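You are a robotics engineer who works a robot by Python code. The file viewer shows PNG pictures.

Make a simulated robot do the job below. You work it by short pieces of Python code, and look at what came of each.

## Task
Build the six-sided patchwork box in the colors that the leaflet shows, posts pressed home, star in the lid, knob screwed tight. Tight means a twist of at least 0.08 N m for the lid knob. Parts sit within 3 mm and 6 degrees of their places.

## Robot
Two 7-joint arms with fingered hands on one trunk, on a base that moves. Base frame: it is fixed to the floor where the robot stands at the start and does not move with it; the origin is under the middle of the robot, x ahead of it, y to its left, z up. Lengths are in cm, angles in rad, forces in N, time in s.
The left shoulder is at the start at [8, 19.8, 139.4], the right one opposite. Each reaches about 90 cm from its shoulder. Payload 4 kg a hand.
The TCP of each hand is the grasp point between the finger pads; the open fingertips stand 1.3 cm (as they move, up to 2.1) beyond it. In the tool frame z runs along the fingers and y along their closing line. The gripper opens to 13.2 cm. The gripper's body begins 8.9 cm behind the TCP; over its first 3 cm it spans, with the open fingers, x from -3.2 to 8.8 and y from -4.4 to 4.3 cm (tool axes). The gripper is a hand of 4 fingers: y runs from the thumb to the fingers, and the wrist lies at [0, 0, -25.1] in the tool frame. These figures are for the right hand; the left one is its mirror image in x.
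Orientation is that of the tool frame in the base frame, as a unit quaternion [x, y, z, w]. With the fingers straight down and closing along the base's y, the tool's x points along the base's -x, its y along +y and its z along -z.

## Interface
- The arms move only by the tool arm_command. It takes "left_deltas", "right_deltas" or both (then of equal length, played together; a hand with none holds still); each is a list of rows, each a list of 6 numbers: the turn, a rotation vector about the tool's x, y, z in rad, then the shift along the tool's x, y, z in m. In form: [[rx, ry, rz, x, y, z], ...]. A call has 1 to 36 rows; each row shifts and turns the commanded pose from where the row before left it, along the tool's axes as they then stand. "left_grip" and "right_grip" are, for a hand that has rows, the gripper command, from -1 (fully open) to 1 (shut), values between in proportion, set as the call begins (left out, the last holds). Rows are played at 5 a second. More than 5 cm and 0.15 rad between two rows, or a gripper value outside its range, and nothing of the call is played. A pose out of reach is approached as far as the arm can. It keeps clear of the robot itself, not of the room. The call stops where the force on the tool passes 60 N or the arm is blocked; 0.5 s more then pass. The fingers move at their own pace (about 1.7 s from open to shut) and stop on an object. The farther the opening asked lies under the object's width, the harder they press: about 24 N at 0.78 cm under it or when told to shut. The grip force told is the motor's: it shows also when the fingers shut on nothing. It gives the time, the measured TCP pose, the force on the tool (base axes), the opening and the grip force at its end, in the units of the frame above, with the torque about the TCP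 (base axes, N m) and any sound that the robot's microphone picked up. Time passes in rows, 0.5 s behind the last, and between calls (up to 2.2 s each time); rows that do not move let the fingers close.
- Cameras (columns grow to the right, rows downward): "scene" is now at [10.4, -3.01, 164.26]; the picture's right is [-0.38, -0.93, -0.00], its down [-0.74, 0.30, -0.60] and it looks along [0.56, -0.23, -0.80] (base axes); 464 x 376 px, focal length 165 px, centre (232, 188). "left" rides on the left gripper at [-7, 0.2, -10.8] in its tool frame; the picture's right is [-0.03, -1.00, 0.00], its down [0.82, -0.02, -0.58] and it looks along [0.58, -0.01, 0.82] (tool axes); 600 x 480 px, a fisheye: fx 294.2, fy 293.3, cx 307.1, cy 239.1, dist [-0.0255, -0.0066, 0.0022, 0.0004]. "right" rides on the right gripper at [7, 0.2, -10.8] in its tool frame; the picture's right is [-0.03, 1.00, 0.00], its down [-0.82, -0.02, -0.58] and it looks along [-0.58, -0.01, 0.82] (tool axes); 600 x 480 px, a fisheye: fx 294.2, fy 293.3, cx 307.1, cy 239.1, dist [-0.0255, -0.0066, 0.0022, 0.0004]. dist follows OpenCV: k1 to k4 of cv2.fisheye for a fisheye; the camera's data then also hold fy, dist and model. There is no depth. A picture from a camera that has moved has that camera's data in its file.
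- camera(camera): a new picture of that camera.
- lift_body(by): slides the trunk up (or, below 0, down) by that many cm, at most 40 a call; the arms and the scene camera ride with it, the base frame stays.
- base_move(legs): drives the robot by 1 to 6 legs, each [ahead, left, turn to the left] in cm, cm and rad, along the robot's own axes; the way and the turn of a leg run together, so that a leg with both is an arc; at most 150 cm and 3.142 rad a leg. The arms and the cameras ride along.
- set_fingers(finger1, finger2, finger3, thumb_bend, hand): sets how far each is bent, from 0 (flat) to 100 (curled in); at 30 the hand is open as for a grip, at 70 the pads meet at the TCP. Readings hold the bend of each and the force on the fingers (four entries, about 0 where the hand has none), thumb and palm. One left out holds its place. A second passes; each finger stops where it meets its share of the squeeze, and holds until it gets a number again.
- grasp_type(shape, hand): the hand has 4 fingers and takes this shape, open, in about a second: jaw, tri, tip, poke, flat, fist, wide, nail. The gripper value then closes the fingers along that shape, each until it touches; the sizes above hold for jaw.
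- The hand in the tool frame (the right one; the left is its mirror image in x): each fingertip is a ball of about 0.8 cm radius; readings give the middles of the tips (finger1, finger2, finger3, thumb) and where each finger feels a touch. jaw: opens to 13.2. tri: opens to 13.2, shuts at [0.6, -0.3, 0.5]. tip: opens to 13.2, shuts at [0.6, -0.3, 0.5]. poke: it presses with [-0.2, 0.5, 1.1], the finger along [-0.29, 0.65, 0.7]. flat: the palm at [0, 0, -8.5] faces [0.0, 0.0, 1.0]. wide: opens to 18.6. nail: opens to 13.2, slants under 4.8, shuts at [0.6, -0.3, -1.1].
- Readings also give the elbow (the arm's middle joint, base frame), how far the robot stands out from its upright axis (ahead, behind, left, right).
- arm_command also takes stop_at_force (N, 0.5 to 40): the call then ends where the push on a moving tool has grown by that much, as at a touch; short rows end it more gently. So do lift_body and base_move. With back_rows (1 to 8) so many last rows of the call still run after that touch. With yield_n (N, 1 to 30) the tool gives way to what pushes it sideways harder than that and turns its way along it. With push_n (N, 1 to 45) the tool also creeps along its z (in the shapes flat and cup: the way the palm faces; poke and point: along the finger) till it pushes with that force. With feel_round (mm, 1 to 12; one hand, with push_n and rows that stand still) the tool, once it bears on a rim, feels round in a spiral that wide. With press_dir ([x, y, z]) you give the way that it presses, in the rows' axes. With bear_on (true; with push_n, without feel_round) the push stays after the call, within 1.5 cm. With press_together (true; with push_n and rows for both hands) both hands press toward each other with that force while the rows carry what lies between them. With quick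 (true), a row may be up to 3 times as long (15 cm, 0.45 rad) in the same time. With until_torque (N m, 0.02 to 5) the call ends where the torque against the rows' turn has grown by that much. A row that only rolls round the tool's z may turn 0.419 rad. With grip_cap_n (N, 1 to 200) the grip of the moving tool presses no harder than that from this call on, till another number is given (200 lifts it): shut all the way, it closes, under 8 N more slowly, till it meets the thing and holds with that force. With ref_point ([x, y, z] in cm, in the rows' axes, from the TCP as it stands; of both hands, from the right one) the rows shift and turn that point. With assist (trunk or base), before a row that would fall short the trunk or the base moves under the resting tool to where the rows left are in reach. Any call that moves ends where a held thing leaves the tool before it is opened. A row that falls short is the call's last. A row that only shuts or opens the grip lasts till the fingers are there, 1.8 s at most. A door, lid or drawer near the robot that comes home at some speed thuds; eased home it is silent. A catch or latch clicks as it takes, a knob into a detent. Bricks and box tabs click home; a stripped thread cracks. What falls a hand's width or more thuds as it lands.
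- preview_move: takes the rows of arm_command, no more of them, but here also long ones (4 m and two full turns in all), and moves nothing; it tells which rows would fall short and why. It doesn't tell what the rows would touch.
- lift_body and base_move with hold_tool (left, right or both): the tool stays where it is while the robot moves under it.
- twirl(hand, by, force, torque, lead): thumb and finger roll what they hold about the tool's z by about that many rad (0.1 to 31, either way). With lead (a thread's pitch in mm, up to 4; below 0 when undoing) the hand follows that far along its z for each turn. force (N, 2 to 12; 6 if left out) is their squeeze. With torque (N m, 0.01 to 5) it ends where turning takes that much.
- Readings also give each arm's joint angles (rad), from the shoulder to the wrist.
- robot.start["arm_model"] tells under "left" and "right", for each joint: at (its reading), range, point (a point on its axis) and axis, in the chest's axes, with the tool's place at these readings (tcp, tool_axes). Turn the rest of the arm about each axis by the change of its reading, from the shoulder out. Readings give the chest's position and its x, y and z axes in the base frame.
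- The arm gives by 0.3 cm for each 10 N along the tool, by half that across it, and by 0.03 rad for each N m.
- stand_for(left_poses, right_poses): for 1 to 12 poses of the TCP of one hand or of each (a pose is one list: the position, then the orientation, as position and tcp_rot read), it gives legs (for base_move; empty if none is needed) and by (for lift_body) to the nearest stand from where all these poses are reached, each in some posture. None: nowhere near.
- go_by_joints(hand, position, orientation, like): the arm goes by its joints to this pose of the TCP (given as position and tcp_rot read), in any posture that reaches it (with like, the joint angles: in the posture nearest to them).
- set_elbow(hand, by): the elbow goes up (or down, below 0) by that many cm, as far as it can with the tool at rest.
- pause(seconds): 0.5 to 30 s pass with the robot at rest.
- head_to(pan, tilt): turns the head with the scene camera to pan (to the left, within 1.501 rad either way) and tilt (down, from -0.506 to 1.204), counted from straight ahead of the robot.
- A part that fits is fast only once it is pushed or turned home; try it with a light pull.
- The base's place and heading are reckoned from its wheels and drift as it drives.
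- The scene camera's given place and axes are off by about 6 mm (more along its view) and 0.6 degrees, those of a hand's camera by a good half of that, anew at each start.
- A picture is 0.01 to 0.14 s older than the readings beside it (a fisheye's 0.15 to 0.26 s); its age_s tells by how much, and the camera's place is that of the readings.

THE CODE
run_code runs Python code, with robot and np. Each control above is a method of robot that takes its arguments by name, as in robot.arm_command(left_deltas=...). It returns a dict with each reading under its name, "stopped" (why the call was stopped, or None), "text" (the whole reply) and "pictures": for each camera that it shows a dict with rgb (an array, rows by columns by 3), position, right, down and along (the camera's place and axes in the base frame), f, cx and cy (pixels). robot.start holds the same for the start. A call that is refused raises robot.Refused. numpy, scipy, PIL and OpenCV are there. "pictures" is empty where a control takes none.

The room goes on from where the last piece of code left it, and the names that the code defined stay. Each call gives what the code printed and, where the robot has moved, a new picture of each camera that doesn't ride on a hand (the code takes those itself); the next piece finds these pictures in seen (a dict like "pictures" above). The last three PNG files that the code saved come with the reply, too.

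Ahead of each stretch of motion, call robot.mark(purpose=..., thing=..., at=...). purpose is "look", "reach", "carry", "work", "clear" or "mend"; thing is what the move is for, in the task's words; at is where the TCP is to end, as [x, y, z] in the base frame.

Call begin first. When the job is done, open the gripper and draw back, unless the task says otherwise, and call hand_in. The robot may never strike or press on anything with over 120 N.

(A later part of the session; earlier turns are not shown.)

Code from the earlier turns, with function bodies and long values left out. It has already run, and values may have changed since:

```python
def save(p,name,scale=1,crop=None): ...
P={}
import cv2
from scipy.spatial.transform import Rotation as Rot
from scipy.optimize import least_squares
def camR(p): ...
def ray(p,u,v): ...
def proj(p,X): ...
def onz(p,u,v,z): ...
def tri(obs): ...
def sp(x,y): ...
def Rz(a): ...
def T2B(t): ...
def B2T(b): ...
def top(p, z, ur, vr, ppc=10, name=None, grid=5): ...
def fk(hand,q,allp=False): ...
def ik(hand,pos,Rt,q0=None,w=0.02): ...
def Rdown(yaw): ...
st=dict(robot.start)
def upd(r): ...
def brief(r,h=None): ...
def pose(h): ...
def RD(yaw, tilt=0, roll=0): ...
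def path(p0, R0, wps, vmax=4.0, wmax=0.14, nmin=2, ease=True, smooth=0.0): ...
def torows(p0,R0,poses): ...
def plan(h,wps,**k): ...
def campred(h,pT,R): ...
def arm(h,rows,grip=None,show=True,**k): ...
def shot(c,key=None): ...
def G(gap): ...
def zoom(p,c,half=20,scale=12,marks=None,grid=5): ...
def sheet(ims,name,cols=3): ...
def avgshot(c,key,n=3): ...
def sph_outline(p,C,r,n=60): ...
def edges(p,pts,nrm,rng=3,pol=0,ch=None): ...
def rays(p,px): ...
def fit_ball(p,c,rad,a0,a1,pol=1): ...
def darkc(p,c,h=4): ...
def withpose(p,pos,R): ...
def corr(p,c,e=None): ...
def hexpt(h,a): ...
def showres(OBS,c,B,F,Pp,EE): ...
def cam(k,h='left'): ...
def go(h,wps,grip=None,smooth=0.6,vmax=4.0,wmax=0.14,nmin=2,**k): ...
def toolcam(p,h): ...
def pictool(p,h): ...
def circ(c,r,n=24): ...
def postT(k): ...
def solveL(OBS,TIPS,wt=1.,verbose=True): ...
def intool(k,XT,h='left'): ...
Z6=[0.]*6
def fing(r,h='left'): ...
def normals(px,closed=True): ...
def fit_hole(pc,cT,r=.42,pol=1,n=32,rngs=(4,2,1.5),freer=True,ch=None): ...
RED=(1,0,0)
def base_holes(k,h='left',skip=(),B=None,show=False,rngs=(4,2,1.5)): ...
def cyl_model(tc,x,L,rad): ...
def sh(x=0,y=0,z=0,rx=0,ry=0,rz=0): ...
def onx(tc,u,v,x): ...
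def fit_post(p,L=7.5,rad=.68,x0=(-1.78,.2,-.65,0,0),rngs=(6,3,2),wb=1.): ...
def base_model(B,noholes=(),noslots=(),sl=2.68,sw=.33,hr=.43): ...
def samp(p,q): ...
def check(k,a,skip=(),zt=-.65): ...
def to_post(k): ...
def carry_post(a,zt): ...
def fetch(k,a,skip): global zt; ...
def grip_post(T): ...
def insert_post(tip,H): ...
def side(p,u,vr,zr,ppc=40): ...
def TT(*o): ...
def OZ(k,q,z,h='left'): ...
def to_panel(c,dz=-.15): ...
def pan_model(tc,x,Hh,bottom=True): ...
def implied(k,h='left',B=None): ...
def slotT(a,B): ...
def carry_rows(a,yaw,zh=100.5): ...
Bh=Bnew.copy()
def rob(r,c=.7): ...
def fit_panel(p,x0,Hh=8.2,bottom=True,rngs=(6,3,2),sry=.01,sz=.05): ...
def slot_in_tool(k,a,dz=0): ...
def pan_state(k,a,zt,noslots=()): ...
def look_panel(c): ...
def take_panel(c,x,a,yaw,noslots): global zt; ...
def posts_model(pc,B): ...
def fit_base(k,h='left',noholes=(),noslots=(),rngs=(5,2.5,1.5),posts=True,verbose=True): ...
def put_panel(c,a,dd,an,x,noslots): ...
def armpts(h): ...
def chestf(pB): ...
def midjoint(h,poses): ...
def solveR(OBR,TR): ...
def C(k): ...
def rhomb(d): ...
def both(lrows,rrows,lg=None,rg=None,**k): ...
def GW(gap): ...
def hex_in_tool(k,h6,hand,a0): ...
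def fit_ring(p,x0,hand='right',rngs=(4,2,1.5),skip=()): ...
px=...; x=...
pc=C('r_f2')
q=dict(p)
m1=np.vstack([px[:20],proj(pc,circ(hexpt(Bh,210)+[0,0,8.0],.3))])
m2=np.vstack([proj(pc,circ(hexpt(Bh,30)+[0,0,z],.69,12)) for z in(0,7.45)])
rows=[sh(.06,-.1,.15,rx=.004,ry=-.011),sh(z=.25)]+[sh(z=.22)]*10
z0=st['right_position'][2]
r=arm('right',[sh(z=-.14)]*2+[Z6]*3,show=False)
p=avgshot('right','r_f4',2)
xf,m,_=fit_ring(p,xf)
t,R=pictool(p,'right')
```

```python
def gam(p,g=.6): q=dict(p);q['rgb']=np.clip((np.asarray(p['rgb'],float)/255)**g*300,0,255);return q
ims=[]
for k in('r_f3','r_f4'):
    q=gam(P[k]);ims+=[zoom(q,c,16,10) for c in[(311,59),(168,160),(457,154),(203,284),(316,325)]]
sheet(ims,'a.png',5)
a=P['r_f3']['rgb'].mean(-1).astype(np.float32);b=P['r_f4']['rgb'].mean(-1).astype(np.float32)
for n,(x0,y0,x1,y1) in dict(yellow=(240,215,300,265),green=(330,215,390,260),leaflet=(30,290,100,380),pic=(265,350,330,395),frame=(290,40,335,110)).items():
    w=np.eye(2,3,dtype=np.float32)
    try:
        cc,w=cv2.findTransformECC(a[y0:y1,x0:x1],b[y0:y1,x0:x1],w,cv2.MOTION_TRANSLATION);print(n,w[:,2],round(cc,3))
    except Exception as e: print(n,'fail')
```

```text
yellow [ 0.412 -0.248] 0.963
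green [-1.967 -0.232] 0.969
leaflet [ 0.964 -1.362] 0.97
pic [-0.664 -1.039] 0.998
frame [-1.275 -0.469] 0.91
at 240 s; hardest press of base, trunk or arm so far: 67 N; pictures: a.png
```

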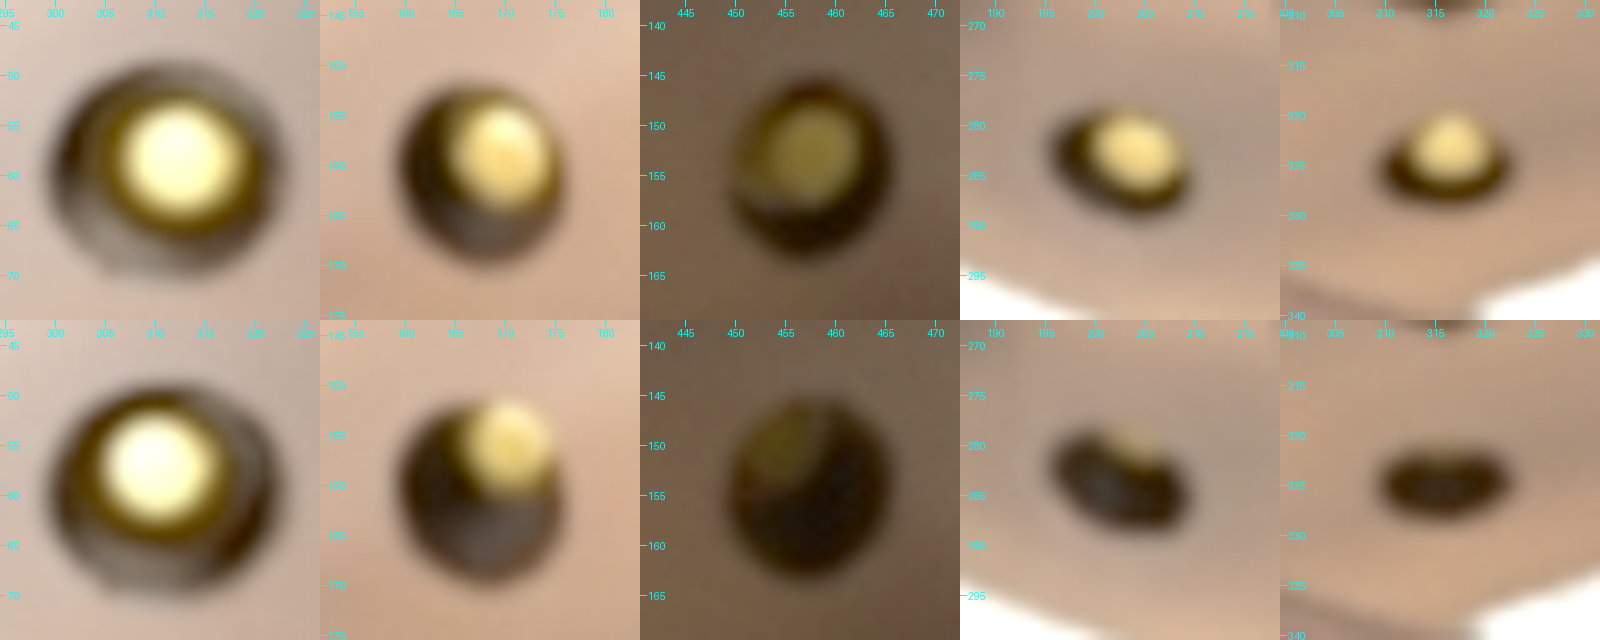

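```python
z0=st['right_position'][2]
r=arm('right',[sh(z=.12)]*10,stop_at_force=20);fing(r,'right');print('travel',z0-r['right_position'][2],r.get('heard'))
p=avgshot('right','r_f5',2);print(fit_ring(p,xf)[:2])
ims=[]
for k in('r_f3','r_f5'):
    q=gam(P[k]);ims+=[zoom(q,c,16,10) for c in[(311,59),(168,160),(457,154),(203,284),(316,325)]]
sheet(ims,'a.png',5)
```

```text
t=242.5 stop=None
 right T[69.18  4.55 93.26] F[-1.4 -1.  15.7] M[0.06 0.03 0.  ] gap 14.59 gf 12.1
{'right_touch': [[1.78, 7.28, -0.21], [-1.75, 7.39, -0.07], [-1.83, -7.5, -0.08], [1.84, -7.57, -0.18]], "right joints allow a turn about the tool's z of": [2.618, -3.84], 'heard': 'snap, snap', 'hardest press of base, trunk or arm so far': '67 N', 'stops so far': 2}
{'finger_gap': 14.59, 'finger_force': 12.1, 'bend': [25.0, 25.0, 24.0, 19.0], 'finger forces': [11.2, 11.3, 13.0, 0.0, 9.0, 0.0], 'fingertips': [[1.8, 8.02, 0.17], [-1.72, 8.06, 0.23], [-1.82, -8.04, 0.13], [1.94, -8.11, 0.11]], 'touch': [[1.78, 7.28, -0.21], [-1.75, 7.39, -0.07], [-1.83, -7.5, -0.08], [1.84, -7.57, -0.18]]}
travel 0.36999999999999034 snap, snap
(array([-0.049, -0.012, -0.107, -0.003,  0.014, -0.001]), np.float64(0.18382721677556355))
at 243 s; hardest press of base, trunk or arm so far: 67 N; pictures: scene, a.png
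```

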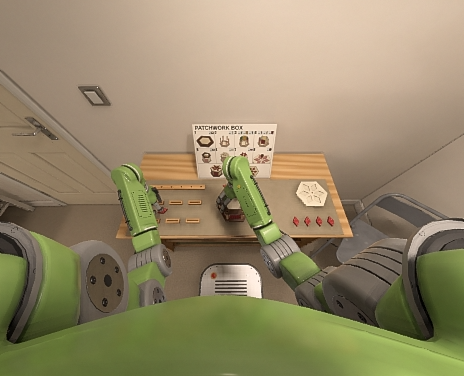

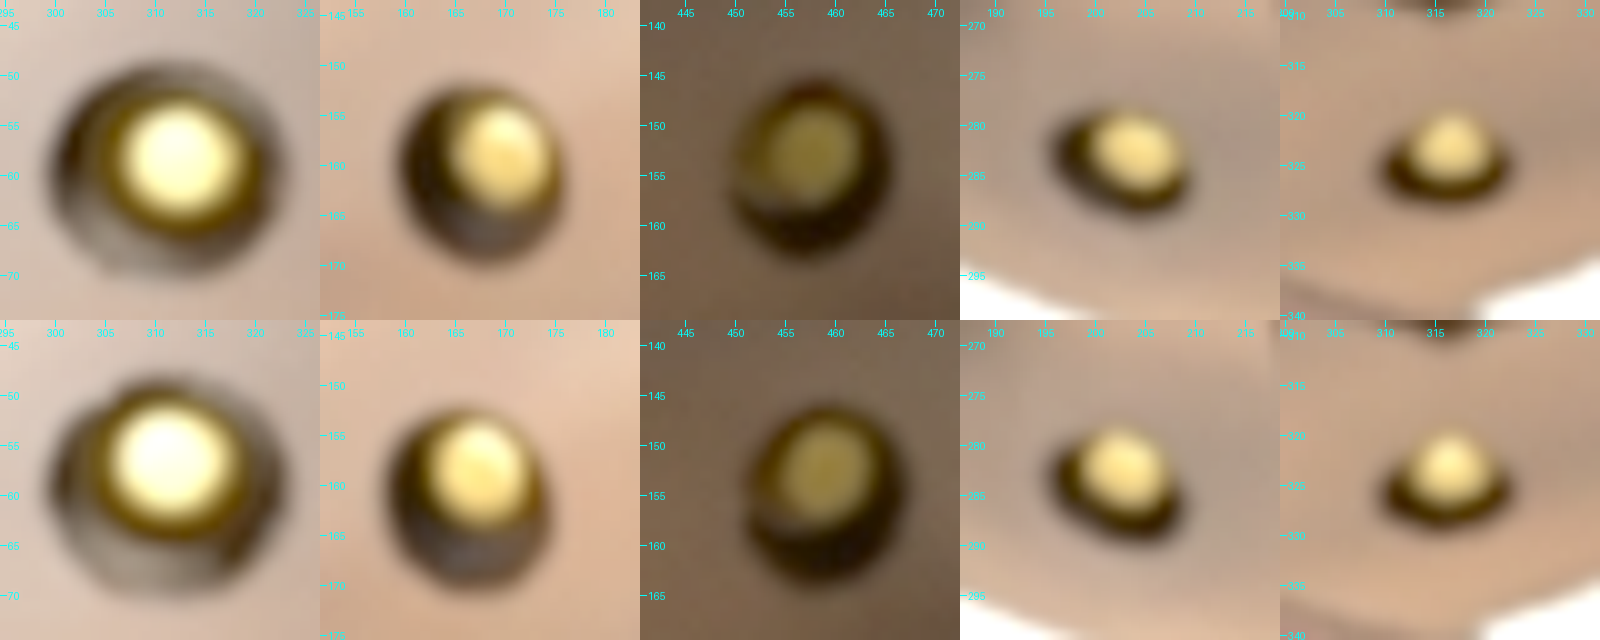

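```python
z0=st['right_position'][2]
r=arm('right',[Z6]*2+[sh(z=.1)]*10+[Z6]*2,1,grip_cap_n=18,stop_at_force=20);fing(r,'right');print('travel',z0-r['right_position'][2],r.get('heard'))
p=avgshot('right','r_f6',2);print(fit_ring(p,xf)[:2]);save(p,'r.png',1.5)
```

```text
t=245.5 stop=None
 right T[69.14  4.68 93.01] F[-1.4 -1.3 30.8] M[ 0.   -0.01 -0.03] gap 14.81 gf 17.6
{'left_mean force': [0.12, 0.45, 0.0], 'right_mean force': [-2.63, -0.98, 31.79], 'right_touch': [[1.89, 7.35, -0.46], [-1.86, 7.33, -0.41], [-1.8, -7.58, -0.29], [1.93, -7.52, -0.37]], "right joints allow a turn about the tool's z of": [2.443, -3.84], 'hardest press of base, trunk or arm so far': '67 N', 'stops so far': 2}
{'finger_gap': 14.81, 'finger_force': 17.6, 'bend': [25.0, 25.0, 24.0, 19.0], 'finger forces': [16.6, 16.4, 16.8, 0.1, 16.9, 0.1], 'fingertips': [[1.78, 8.09, 0.06], [-1.78, 7.99, 0.15], [-1.73, -8.05, 0.18], [1.94, -8.11, 0.11]], 'touch': [[1.89, 7.35, -0.46], [-1.86, 7.33, -0.41], [-1.8, -7.58, -0.29], [1.93, -7.52, -0.37]]}
travel 0.25 None
(array([-0.04 , -0.029, -0.375, -0.007,  0.024, -0.001]), np.float64(0.1871239247276938))
at 246 s; hardest press of base, trunk or arm so far: 67 N; pictures: scene, r.png
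```

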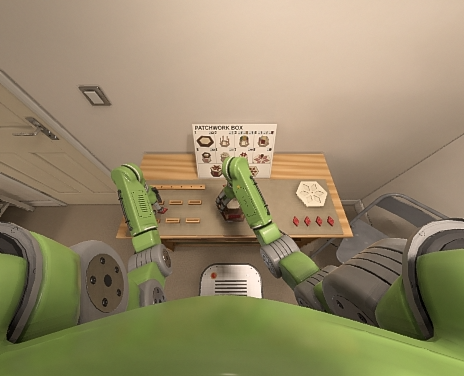

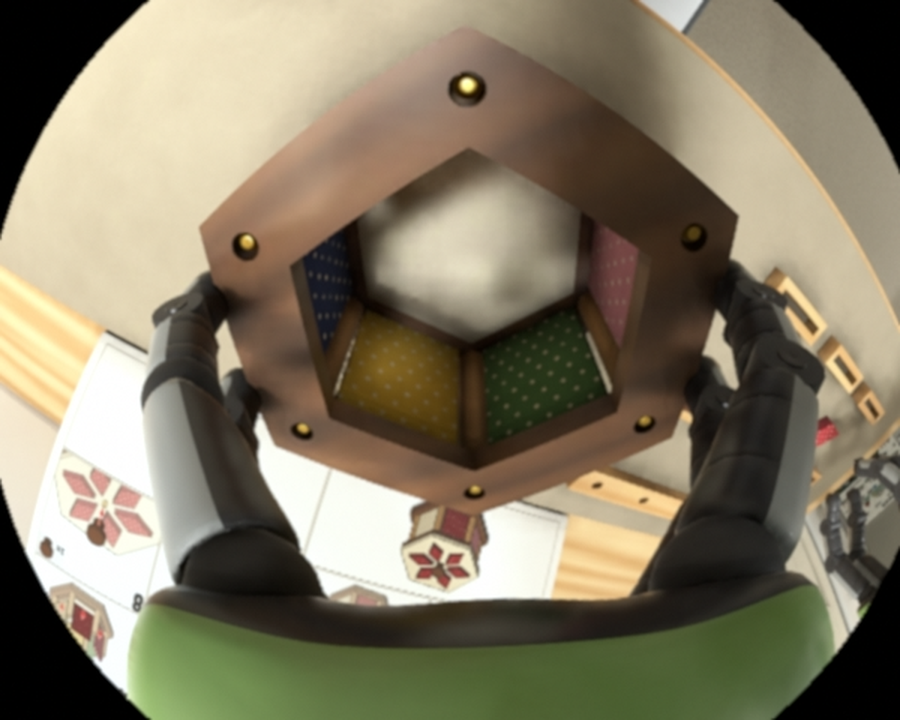

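```python
r=arm('right',[sh(z=-.25)]*4+[Z6]*3,show=False);print(r['right_contact_force'],r.get('right_mean force'),r['right_position'][2],r.get('heard'))
for i in range(4):
    f=r['right_mean force'][2]
    if f<-2.3 or r.get('heard'): break
    if i>0 and f<0 and abs(f-fprev)<.4: break
    fprev=f
    r=arm('right',[sh(z=-min(.4,(f+3)*.035))]+[Z6]*4,show=False);print(r['right_contact_force'],r.get('right_mean force'),r['right_position'][2],r.get('heard'))
p=avgshot('right','r_f7',2);print(fit_ring(p,xf)[:2])
ims=[]
for k in('r_f6','r_f7'):
    q=gam(P[k]);ims+=[zoom(q,c,16,10) for c in[(311,59),(164,163),(461,157),(202,286),(316,327)]]
sheet(ims,'a.png',5)
```

```text
[2.3, 0.5, 11.5] [2.97, 1.11, 12.06] 93.2 None
[0.7, 0.6, 6.6] [1.24, 0.55, 5.94] 93.21 pop
(array([-0.058, -0.027, -0.248, -0.007,  0.012, -0.002]), np.float64(0.18352059058281817))
at 249 s; hardest press of base, trunk or arm so far: 67 N; pictures: scene, a.png
```

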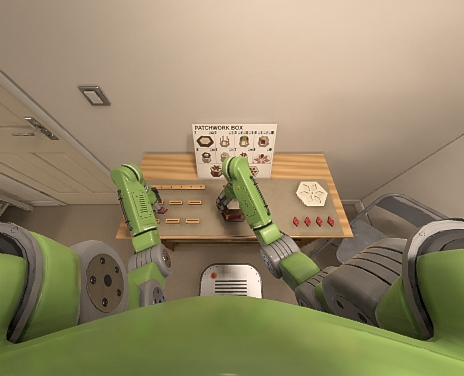

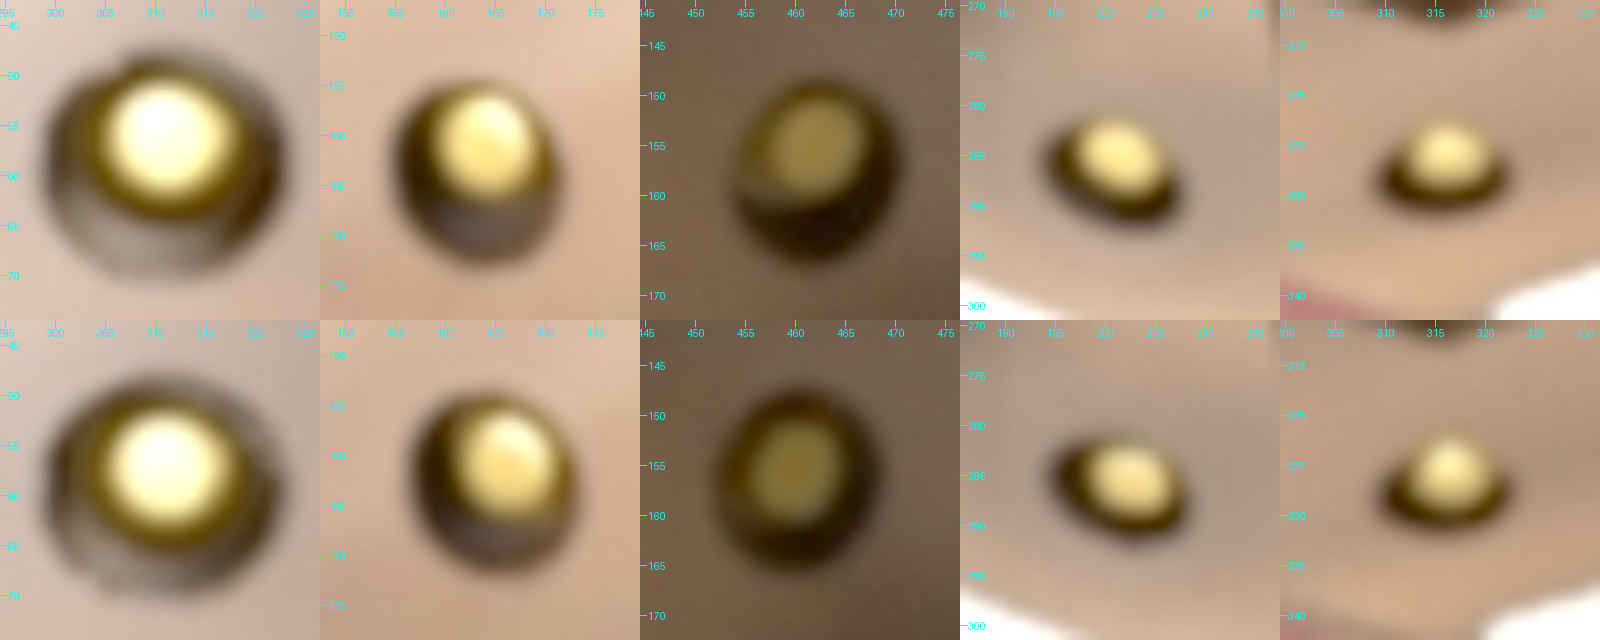

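```python
for i in range(4):
    r=arm('right',[sh(z=-.17)]+[Z6]*4,show=False);print(B2T(r['right_mean force']),B2T(r['right_torque']),B2T(r['right_position']),r.get('heard'))
    f=r['right_mean force'][2]
    if f<-2.3 or r.get('heard'): break
    if i>0 and f<0 and abs(f-fprev)<.4: break
    fprev=f
p=avgshot('right','r_f8',2);print(fit_ring(p,xf)[:2])
ims=[]
for k in('r_f7','r_f8'):
    q=gam(P[k]);ims+=[zoom(q,c,16,10) for c in[(311,59),(164,163),(461,157),(202,286),(316,327)]]
sheet(ims,'a.png',5)
```

```text
[0.162 0.315 2.78 ] [ 0.021 -0.078  0.01 ] [69.09   4.624 93.38 ] pop
(array([-0.055, -0.024, -0.228, -0.006,  0.011, -0.001]), np.float64(0.1901178235848892))
at 250 s; hardest press of base, trunk or arm so far: 67 N; pictures: scene, a.png
```

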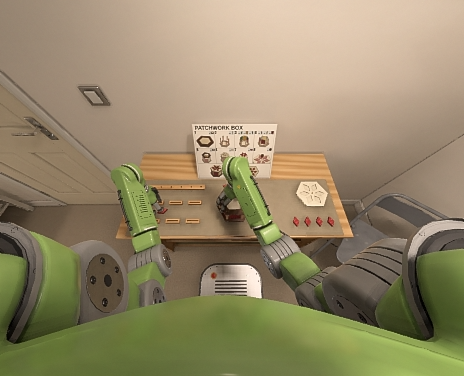

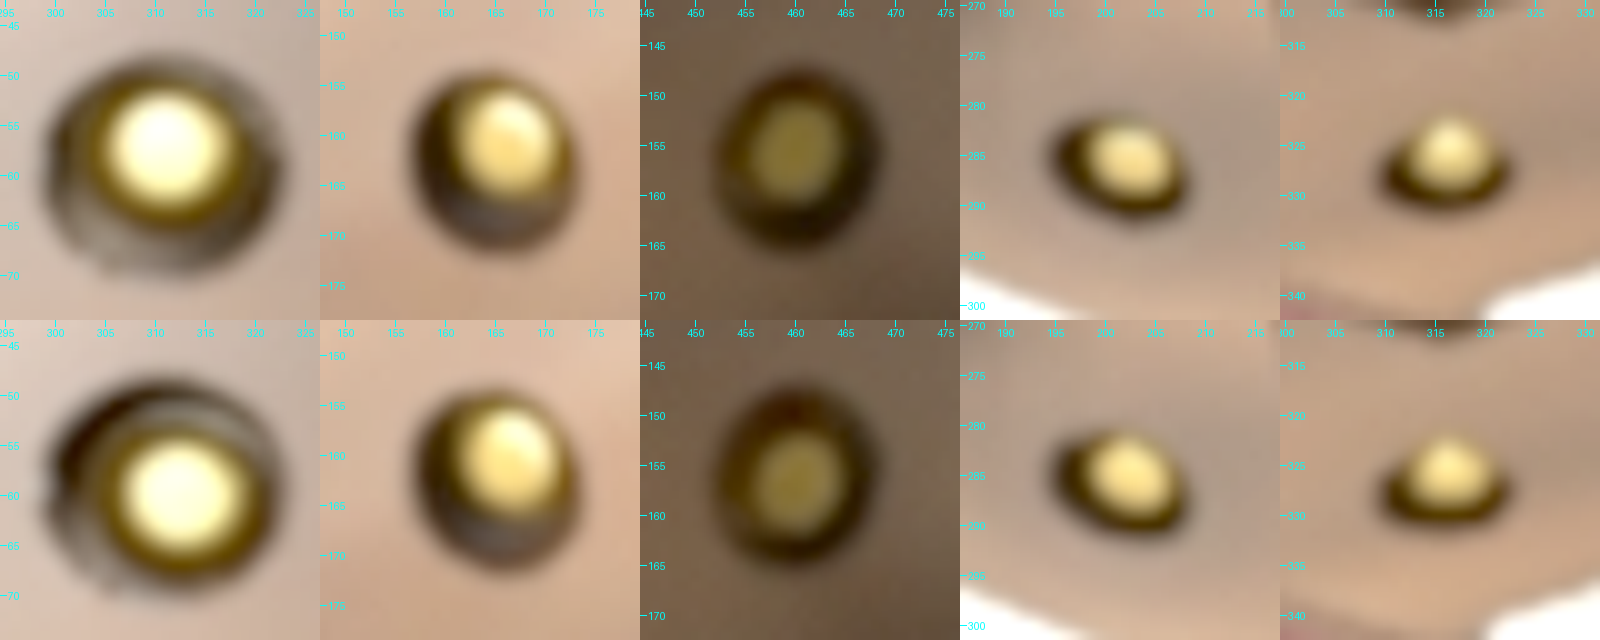

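```python
robot.mark(purpose='mend',thing='posts and top frame',at=st['right_position'])
def rd(r): print('F',B2T(r['right_mean force']),'M',B2T(r['right_torque']),B2T(r['right_position']),r.get('heard'))
r=arm('right',[sh(z=-.22)]+[Z6]*4,show=False);rd(r)
pa=avgshot('right','r_f9',2)
r=arm('right',[sh(y=-.17)]*2+[Z6]*5,show=False);rd(r)
pb=avgshot('right','r_f10',2)
ims=[]
for k in('r_f9','r_f10'):
    q=gam(P[k]);ims+=[zoom(q,c,16,10) for c in[(311,59),(164,163),(461,157),(202,286),(316,327),(313,235)]]
sheet(ims,'a.png',6)
```

```text
F [-0.043  0.079  0.24 ] M [ 0.023 -0.055 -0.02 ] [69.011  4.527 93.39 ] None
F [-0.13   0.422  0.63 ] M [ 0.047 -0.089  0.05 ] [69.072  4.195 93.28 ] None
at 253 s; hardest press of base, trunk or arm so far: 67 N; pictures: scene, a.png
```

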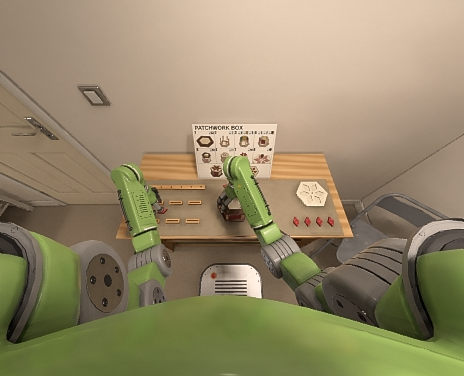

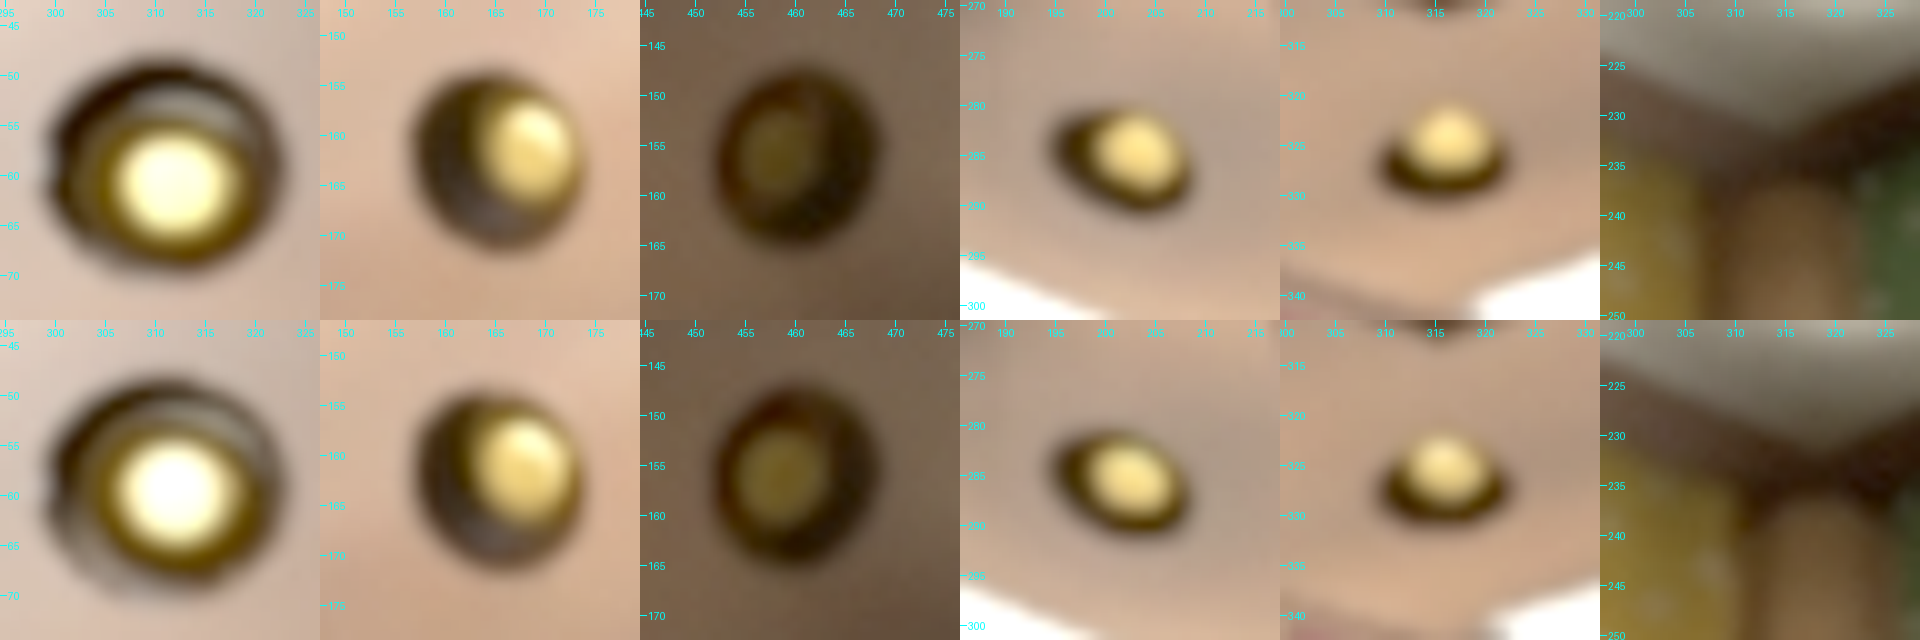

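```python
r=arm('right',[sh(y=.17)]*2+[Z6],show=False)
Rp=RD(np.radians(30),-.2);off=Rp@np.array([1.8,0,.45]);offT=B2T(off)
def spot(a,h,ztop=93.4,rr=7.15):
    c=hexpt(np.r_[Bh[:4],rr],a);c[2]=ztop+.8+h;return c-offT
p0,R0=pose('right');p0=B2T(p0)
r=arm('right',[Z6,Z6]+plan('right',[([p0[0],p0[1],97.3],R0)],vmax=2.)+[Z6]*2,GW(16.4))
p=avgshot('right','r_f11',2);save(p,'r.png',1.5)
x,m,_=fit_ring(p,[0,0,3.8,0,0,0],rngs=(7,4,2,1.5));t,R=pictool(p,'right');print(x,m,B2T(t+R@x[:3]),Rot.from_matrix(RD(np.radians(30)).T@R@Rot.from_rotvec(x[3:]).as_matrix()).as_rotvec(),Bh)
```

```text
t=256.3 stop=None
 right T[69.16  4.45 97.37] F[ 0.6 -0.2 -0.4] M[ 0.02 -0.02  0.  ] gap 16.33 gf 0.0
{'left_mean force': [-0.02, -0.61, 0.0], 'right_mean force': [-0.24, -0.38, 0.29], "right joints allow a turn about the tool's z of": [2.793, -3.665], 'hardest press of base, trunk or arm so far': '67 N', 'stops so far': 2}
[-0.136  0.083  3.858 -0.006  0.006 -0.002] 0.1849537253742545 [69.233  4.485 93.432] [-0.004  0.     0.002] [68.909  4.473 84.909 -0.     6.974]
at 256 s; hardest press of base, trunk or arm so far: 67 N; pictures: scene, r.png
```

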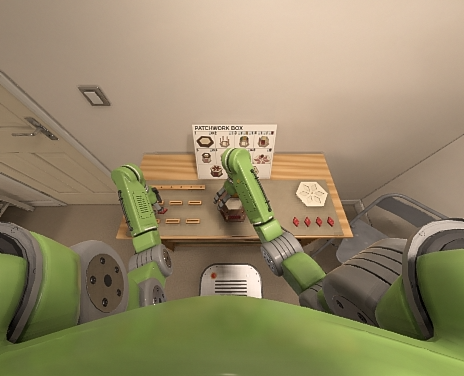

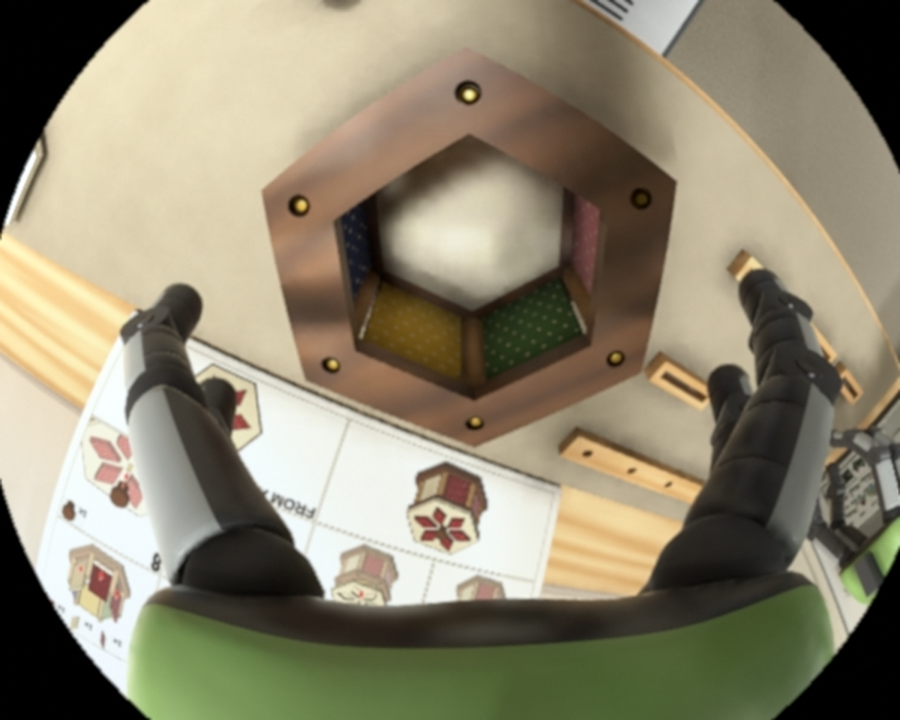

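```python
def floor_fit(k,hand,B0,ap=5.03,sides=(0,60,120,300),rngs=(5,3,2)):
    pc=cam(k,hand)
    def mod(x):
        pts=[];nr=[]
        for a in sides:
            t=np.radians(a)+x[2];er=np.array([np.cos(t),np.sin(t),0]);et=np.array([-np.sin(t),np.cos(t),0])
            for s in np.linspace(-2.3,2.3,10): pts.append(np.array([x[0],x[1],Bh[2]])+x[3]*er+s*et);nr.append(er)
        pts=np.array(pts);px=proj(pc,T2B(pts));n=proj(pc,T2B(pts+.01*np.array(nr)))-px;return px,n/np.linalg.norm(n,axis=1)[:,None]
    x=np.array([B0[0],B0[1],B0[3],ap])
    for rng in rngs:
        px,n=mod(x);e,w=edges(pc,px,n,rng,-1)
        s=least_squares(lambda x:np.r_[rob(((mod(x)[0]-e)*n).sum(1),.5),(x[3]-ap)/.03],x);x=s.x
    return x,np.median(np.abs(s.fun)),mod(x)[0]
for k in('r_f2','r_f3','r_f5','r_f7','r_f8','r_f9','r_f10','r_f11'):
    xb,m,px=floor_fit(k,'right',Bh);xr,_,_=fit_ring(P[k],[0,0,3.85 if k=='r_f11' else -.1,0,0,0]);t,R=pictool(P[k],'right');fc=B2T(t+R@xr[:3]);print(k,xb,round(m,2),'frame-base',fc[:2]-xb[:2])
zoom(gam(P['r_f11']),(313,180),90,5,px).save('a.png')
```

```text
r_f2 [69.03   4.473  0.001  5.018] 0.11 frame-base [0.003 0.094]
r_f3 [68.883  4.46  -0.004  5.031] 0.11 frame-base [ 0.194 -0.021]
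r_f5 [69.16   4.406 -0.     5.055] 0.17 frame-base [ 0.02  -0.032]
r_f7 [69.157  4.488 -0.004  5.016] 0.12 frame-base [ 0.051 -0.054]
r_f8 [69.11   4.557 -0.005  5.043] 0.08 frame-base [-0.059 -0.158]
r_f9 [69.309  4.514  0.006  5.023] 0.12 frame-base [-0.125 -0.145]
r_f10 [69.122  4.517 -0.002  5.029] 0.06 frame-base [ 0.045 -0.463]
r_f11 [69.243  4.588 -0.001  5.031] 0.09 frame-base [-0.01  -0.103]
at 256 s; hardest press of base, trunk or arm so far: 67 N; pictures: a.png
```

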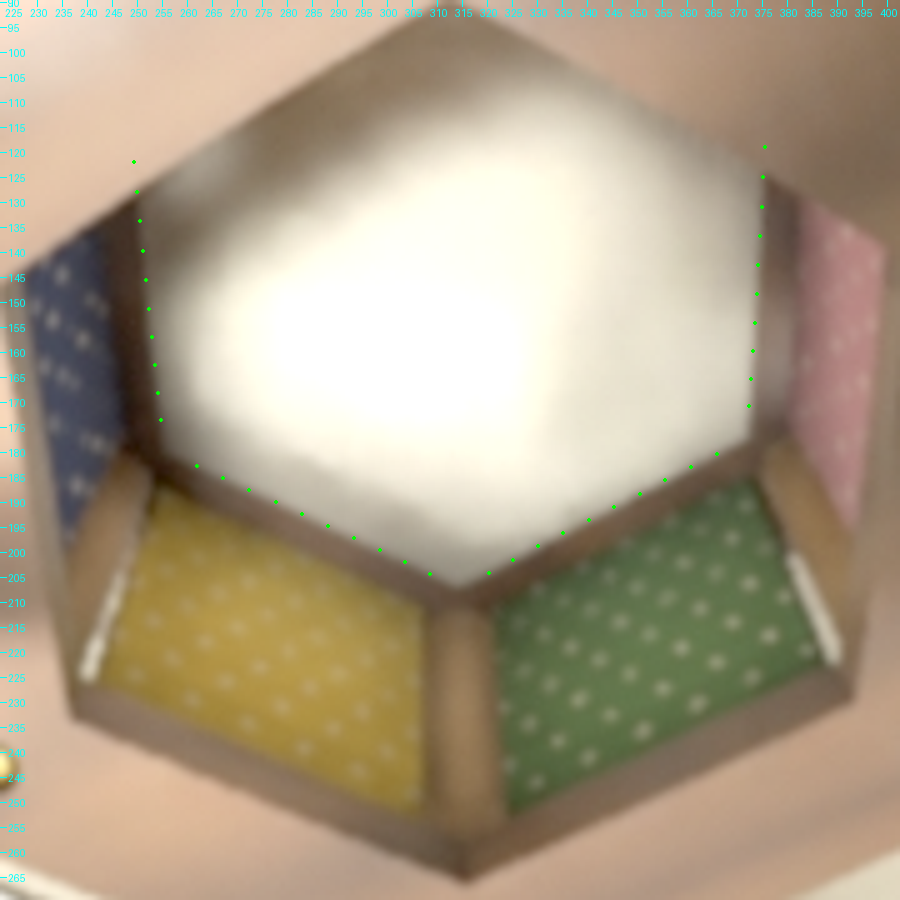

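```python
BR=np.array([69.15,4.5,Bh[2],0.,Bh[4]])
def spot(a,h,ztop=93.42,rr=7.1):
    c=hexpt(np.r_[BR[:4],rr],a);c[2]=ztop+.8+h;return c-offT
def wrow(h,dT,R=None):
    R=pose(h)[1] if R is None else R;return [0,0,0,*(R.T@T2B(dT)/100)]
robot.mark(purpose='mend',thing='post',at=T2B(spot(210,0)).tolist())
rows=plan('right',[(spot(210,2.5),Rp)],vmax=1.,wmax=.04)
p1=T2B(spot(210,2.5));rows+=torows(p1,Rp,[(T2B(spot(210,h)),Rp) for h in(1.8,1.1,.7)])+[Z6]*2
r=arm('right',rows,1,grip_cap_n=24);fing(r,'right')
p=avgshot('right','r_p0',2);save(p,'r.png',1.5)
print(intool('r_p0',hexpt(BR,210)*[1,1,0]+[0,0,93.42],'right'))
```

```text
t=259.4 stop=None
 right T[64.12  1.72 95.74] F[ 0.3  0.3 -0.6] M[-0.04  0.01  0.  ] gap 8.09 gf 0.1
{'left_mean force': [0.01, -0.1, -0.08], 'right_mean force': [0.01, -0.14, -0.05], "right joints allow a turn about the tool's z of": [2.443, -3.84], 'hardest press of base, trunk or arm so far': '67 N', 'stops so far': 2}
{'finger_gap': 8.09, 'finger_force': 0.1, 'bend': [48.0, 48.0, 47.0, 44.0], 'finger forces': [0.0, 0.0, 0.0, 0.0, 0.0, 0.0], 'fingertips': [[1.78, 4.55, 0.48], [-1.79, 4.44, 0.59], [-1.84, -4.7, 0.57], [1.89, -5.12, 0.5]]}
[1.697 0.07  2.061]
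at 260 s; hardest press of base, trunk or arm so far: 67 N; pictures: scene, r.png
```

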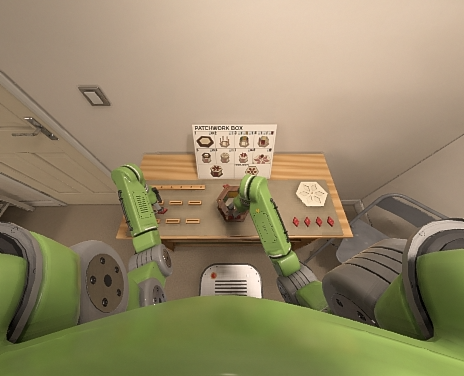

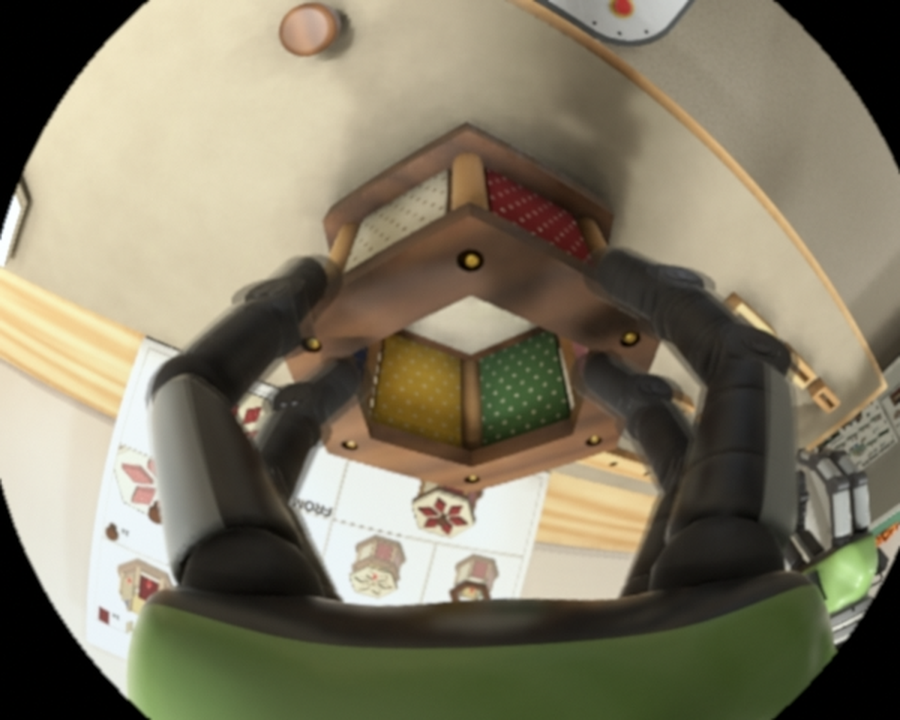

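```python
r=arm('right',[Z6]*5,1,grip_cap_n=200,show=False);fing(r,'right')
if r['right_finger_gap']>.5: r=upd(robot.pause(seconds=1.));fing(r,'right')
assert r['right_finger_gap']<.6
r=arm('right',[wrow('right',[0,0,-.2])]*8,stop_at_force=9);fing(r,'right')
```

```text
{'finger_gap': 0.0, 'finger_force': 24.0, 'bend': [71.0, 72.0, 71.0, 70.0], 'finger forces': [0.0, 0.1, 0.0, 0.0, 0.0, 0.1], 'fingertips': [[1.75, 0.63, 0.53], [-1.76, 0.44, 0.49], [-1.8, -0.52, 0.44], [1.8, -0.32, 0.52]]}
t=264.6 stop=stopped in row 5 (right hand): the force on the tool changed by as much as was asked; the commanded pose now lies on the row's line, as far along as the tool got
 right T[64.27  1.84 95.21] F[-0.2  0.1  3.3] M[-0.04  0.02  0.01] gap 0.0 gf 24.4
{"right joints allow a turn about the tool's z of": [2.443, -3.84], 'heard': 'snap', 'hardest press of base, trunk or arm so far': '67 N', 'stops so far': 2, 'stopped in row 5 (right hand)': "the force on the tool changed by as much as was asked; the commanded pose now lies on the row's line, as far along as the tool got"}
{'finger_gap': 0.0, 'finger_force': 24.4, 'bend': [71.0, 72.0, 71.0, 70.0], 'finger forces': [0.1, 0.0, 0.0, 0.1, 0.0, 0.0], 'fingertips': [[1.79, 0.49, 0.52], [-1.76, 0.44, 0.49], [-1.8, -0.52, 0.44], [1.8, -0.32, 0.52]]}
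at 265 s; hardest press of base, trunk or arm so far: 67 N; pictures: scene
```

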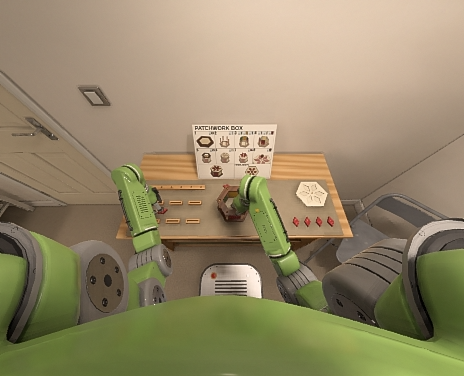

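```python
def press_post(a,ztop=93.42):
    p0=B2T(pose('right')[0]);robot.mark(purpose='mend',thing='post',at=T2B(spot(a,0,ztop)).tolist())
    rows=[wrow('right',[0,0,.5]),wrow('right',[0,0,.5])]
    p1,R1=pose('right');p1=p1+[0,0,1.]
    rows+=torows(p1,R1,path(p1,R1,[(T2B(spot(a,1.2,ztop)),Rp),(T2B(spot(a,.6,ztop)),Rp)],vmax=3.))+[Z6]*2
    r=arm('right',rows,show=False);h1=r.get('heard')
    r=arm('right',[wrow('right',[0,0,-.2])]*8,stop_at_force=9,show=False)
    print(a,'on the way:',h1,'| press:',r.get('heard'),B2T(r['right_position']),B2T(r['right_contact_force']),bool(r['stopped']))
    return h1 is None and r.get('heard')=='snap'
for a in(150,90,30,330,270):
    if not press_post(a): break
```

```text
150 on the way: None | press: None [64.386  8.756 95.19 ] [-0.005  0.538  2.9  ] True
at 268 s; hardest press of base, trunk or arm so far: 67 N; pictures: scene
```

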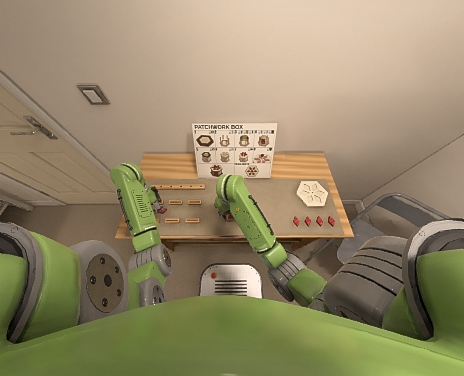

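```python
r=arm('right',[wrow('right',[0,0,-.2])]*8,stop_at_force=17);fing(r,'right')
p=avgshot('right','r_p1',2);save(gam(p,.8),'r.png',2)
```

```text
t=270.1 stop=stopped in row 6 (right hand): the force on the tool changed by as much as was asked; the commanded pose now lies on the row's line, as far along as the tool got
 right T[64.46  8.92 95.32] F[-0.   0.1  3. ] M[-0.04  0.05 -0.02] gap 0.0 gf 23.6
{"right joints allow a turn about the tool's z of": [2.269, -4.014], 'hardest press of base, trunk or arm so far': '67 N', 'stops so far': 2, 'stopped in row 6 (right hand)': "the force on the tool changed by as much as was asked; the commanded pose now lies on the row's line, as far along as the tool got"}
{'finger_gap': 0.0, 'finger_force': 23.6, 'bend': [71.0, 72.0, 71.0, 70.0], 'finger forces': [0.0, 0.0, 0.1, 0.1, 0.0, 0.1], 'fingertips': [[1.75, 0.52, 0.5], [-1.76, 0.44, 0.49], [-1.8, -0.52, 0.44], [1.8, -0.32, 0.52]]}
at 270 s; hardest press of base, trunk or arm so far: 67 N; pictures: scene, r.png
```

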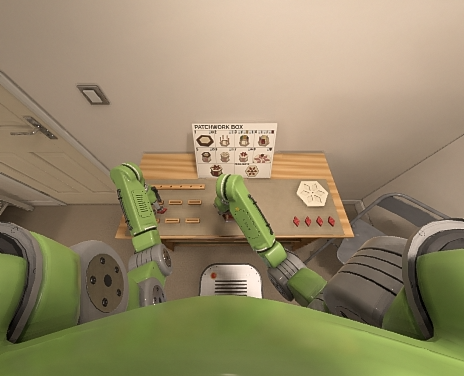

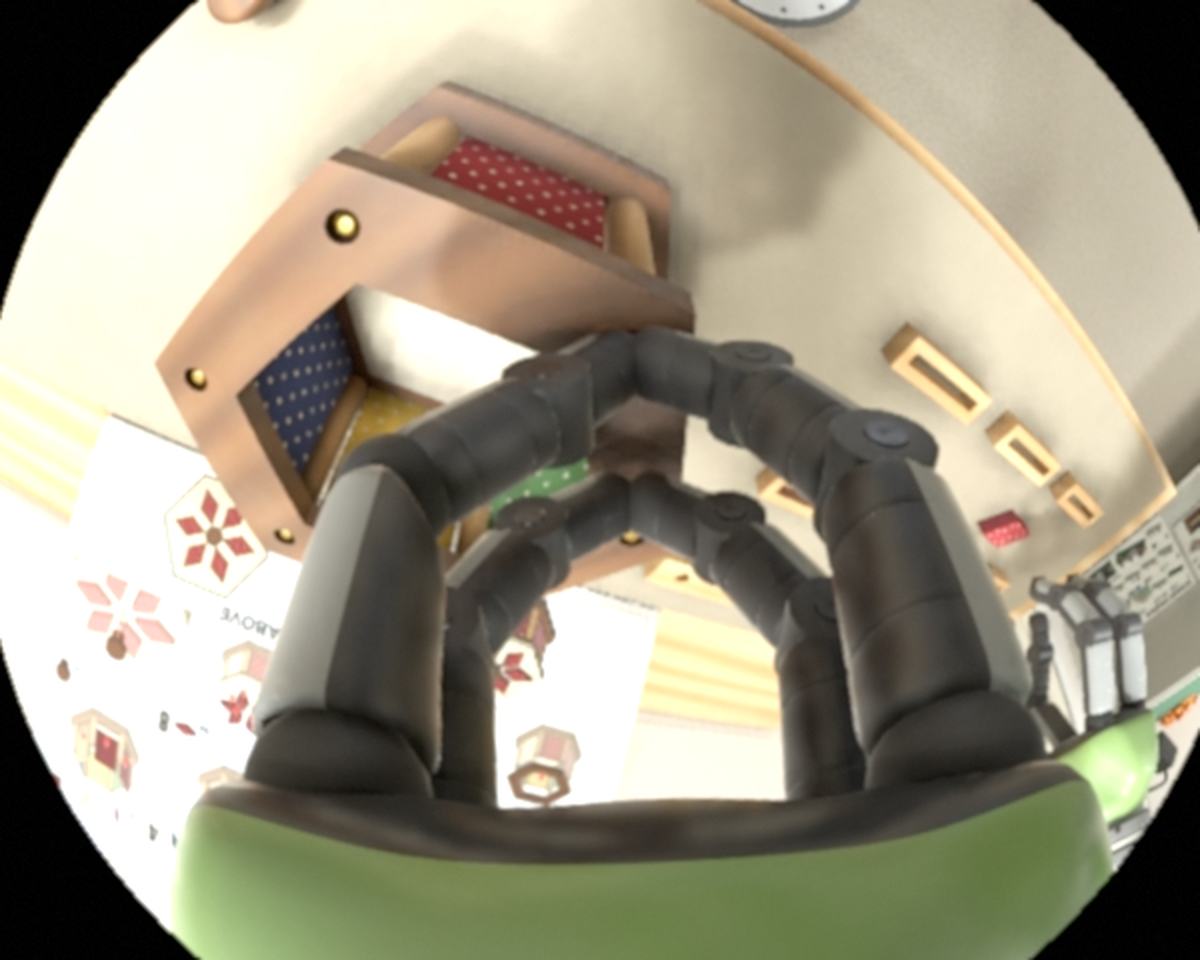

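```python
robot.mark(purpose='mend',thing='top frame',at=T2B([BR[0],BR[1],93.2]).tolist())
Ry=RD(np.radians(30));p1,R1=pose('right');p1=p1+[0,0,1.5]
rows=[wrow('right',[0,0,.6]),wrow('right',[0,0,.9])]
r=arm('right',rows,show=False);print(r.get('heard'))
rows=plan('right',[([BR[0],BR[1],97.2],Ry)],vmax=1.,wmax=.04)+[Z6]*4
r=arm('right',rows,GW(16.2));fing(r,'right')
p=avgshot('right','r_f12',2);x,m,_=fit_ring(p,[0,0,3.75,0,0,0],rngs=(7,4,2,1.5));print(x,m)
xb,m,px=floor_fit('r_f12','right',BR);t,R=pictool(p,'right');fc=B2T(t+R@x[:3]);print(fc,xb,fc[:2]-xb[:2])
```

```text
None
t=273.5 stop=None
 right T[69.2   4.62 97.21] F[-0.8  0.2 -0.2] M[0.02 0.02 0.  ] gap 16.07 gf 0.0
{'left_mean force': [-0.05, 0.1, 0.02], 'right_mean force': [0.13, -0.14, -0.09], "right joints allow a turn about the tool's z of": [2.793, -3.665], 'hardest press of base, trunk or arm so far': '67 N', 'stops so far': 2}
{'finger_gap': 16.07, 'finger_force': 0.0, 'bend': [16.0, 16.0, 16.0, 10.0], 'finger forces': [0.0, 0.0, 0.0, 0.0, 0.1, 0.0], 'fingertips': [[1.83, 8.83, -0.33], [-1.79, 8.87, -0.44], [-1.76, -8.9, -0.41], [1.79, -8.9, -0.47]]}
[-0.116  0.093  3.716 -0.003 -0.004  0.   ] 0.18522411618029683
[69.225  4.571 93.487] [69.305  4.628 -0.012  5.036] [-0.08  -0.058]
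at 274 s; hardest press of base, trunk or arm so far: 67 N; pictures: scene
```

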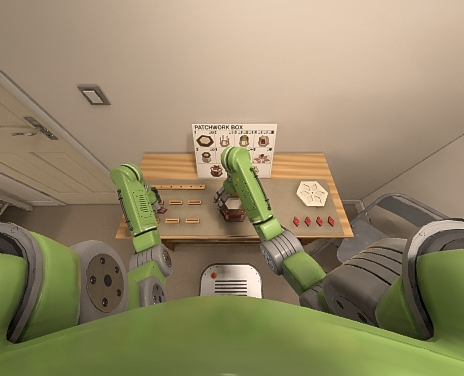

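```python
r=arm('right',[sh(-.1,.08,.8),sh(z=1.2),sh(z=1.),sh(z=.6),sh(z=.25),Z6],GW(15.8),show=False)
r=arm('right',[Z6]*7,1,grip_cap_n=10);fing(r,'right')
assert min(r['right_finger forces'][:3])>4
r=arm('right',[sh(z=-.3),sh(z=-.5),sh(z=-.7),sh(z=-1.)],yield_n=1.5);fing(r,'right')
assert min(r['right_finger forces'][:3])>4 and r['right_position'][2]>95.
p=avgshot('right','r_f13',2);save(p,'r.png',1.5);print(fit_ring(p,[0,0,-.1,0,0,0])[:2])
```

```text
t=277.3 stop=None
 right T[69.29  4.62 93.58] F[0.4 0.3 2.9] M[-0.06  0.02 -0.02] gap 14.55 gf 9.5
{'left_mean force': [-0.06, 0.07, -0.11], 'right_mean force': [-0.13, 0.41, 1.96], 'right_touch': [[1.81, 7.47, -0.05], [-1.85, 7.48, -0.04], [-1.79, -7.36, -0.02], [1.79, -7.42, 0.06]], "right joints allow a turn about the tool's z of": [2.618, -3.84], 'hardest press of base, trunk or arm so far': '67 N', 'stops so far': 2}
{'finger_gap': 14.55, 'finger_force': 9.5, 'bend': [24.0, 24.0, 25.0, 22.0], 'finger forces': [9.3, 8.5, 9.6, 0.1, 7.8, 0.0], 'fingertips': [[1.77, 8.0, 0.05], [-1.8, 8.01, 0.07], [-1.85, -7.97, 0.25], [1.81, -8.06, 0.12]], 'touch': [[1.81, 7.47, -0.05], [-1.85, 7.48, -0.04], [-1.79, -7.36, -0.02], [1.79, -7.42, 0.06]]}
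t=278.6 stop=None
 right T[69.29  4.67 95.87] F[-0.   0.1 -0.9] M[ 0.01 -0.01  0.  ] gap 14.55 gf 9.9
{'right_touch': [[1.88, 7.4, -0.04], [-1.71, 7.52, -0.03], [-1.79, -7.47, -0.02], [1.76, -7.44, 0.06]], "right joints allow a turn about the tool's z of": [2.793, -3.665], 'hardest press of base, trunk or arm so far': '67 N', 'stops so far': 2}
{'finger_gap': 14.55, 'finger_force': 9.9, 'bend': [25.0, 24.0, 24.0, 22.0], 'finger forces': [9.1, 8.4, 9.7, 0.1, 7.9, 0.0], 'fingertips': [[1.74, 7.95, 0.19], [-1.8, 8.01, 0.07], [-1.85, -7.97, 0.25], [1.81, -8.06, 0.12]], 'touch': [[1.88, 7.4, -0.04], [-1.71, 7.52, -0.03], [-1.79, -7.47, -0.02], [1.76, -7.44, 0.06]]}
(array([-0.033,  0.021,  0.048, -0.004, -0.011, -0.004]), np.float64(0.13528826005874986))
at 279 s; hardest press of base, trunk or arm so far: 67 N; pictures: scene, r.png
```

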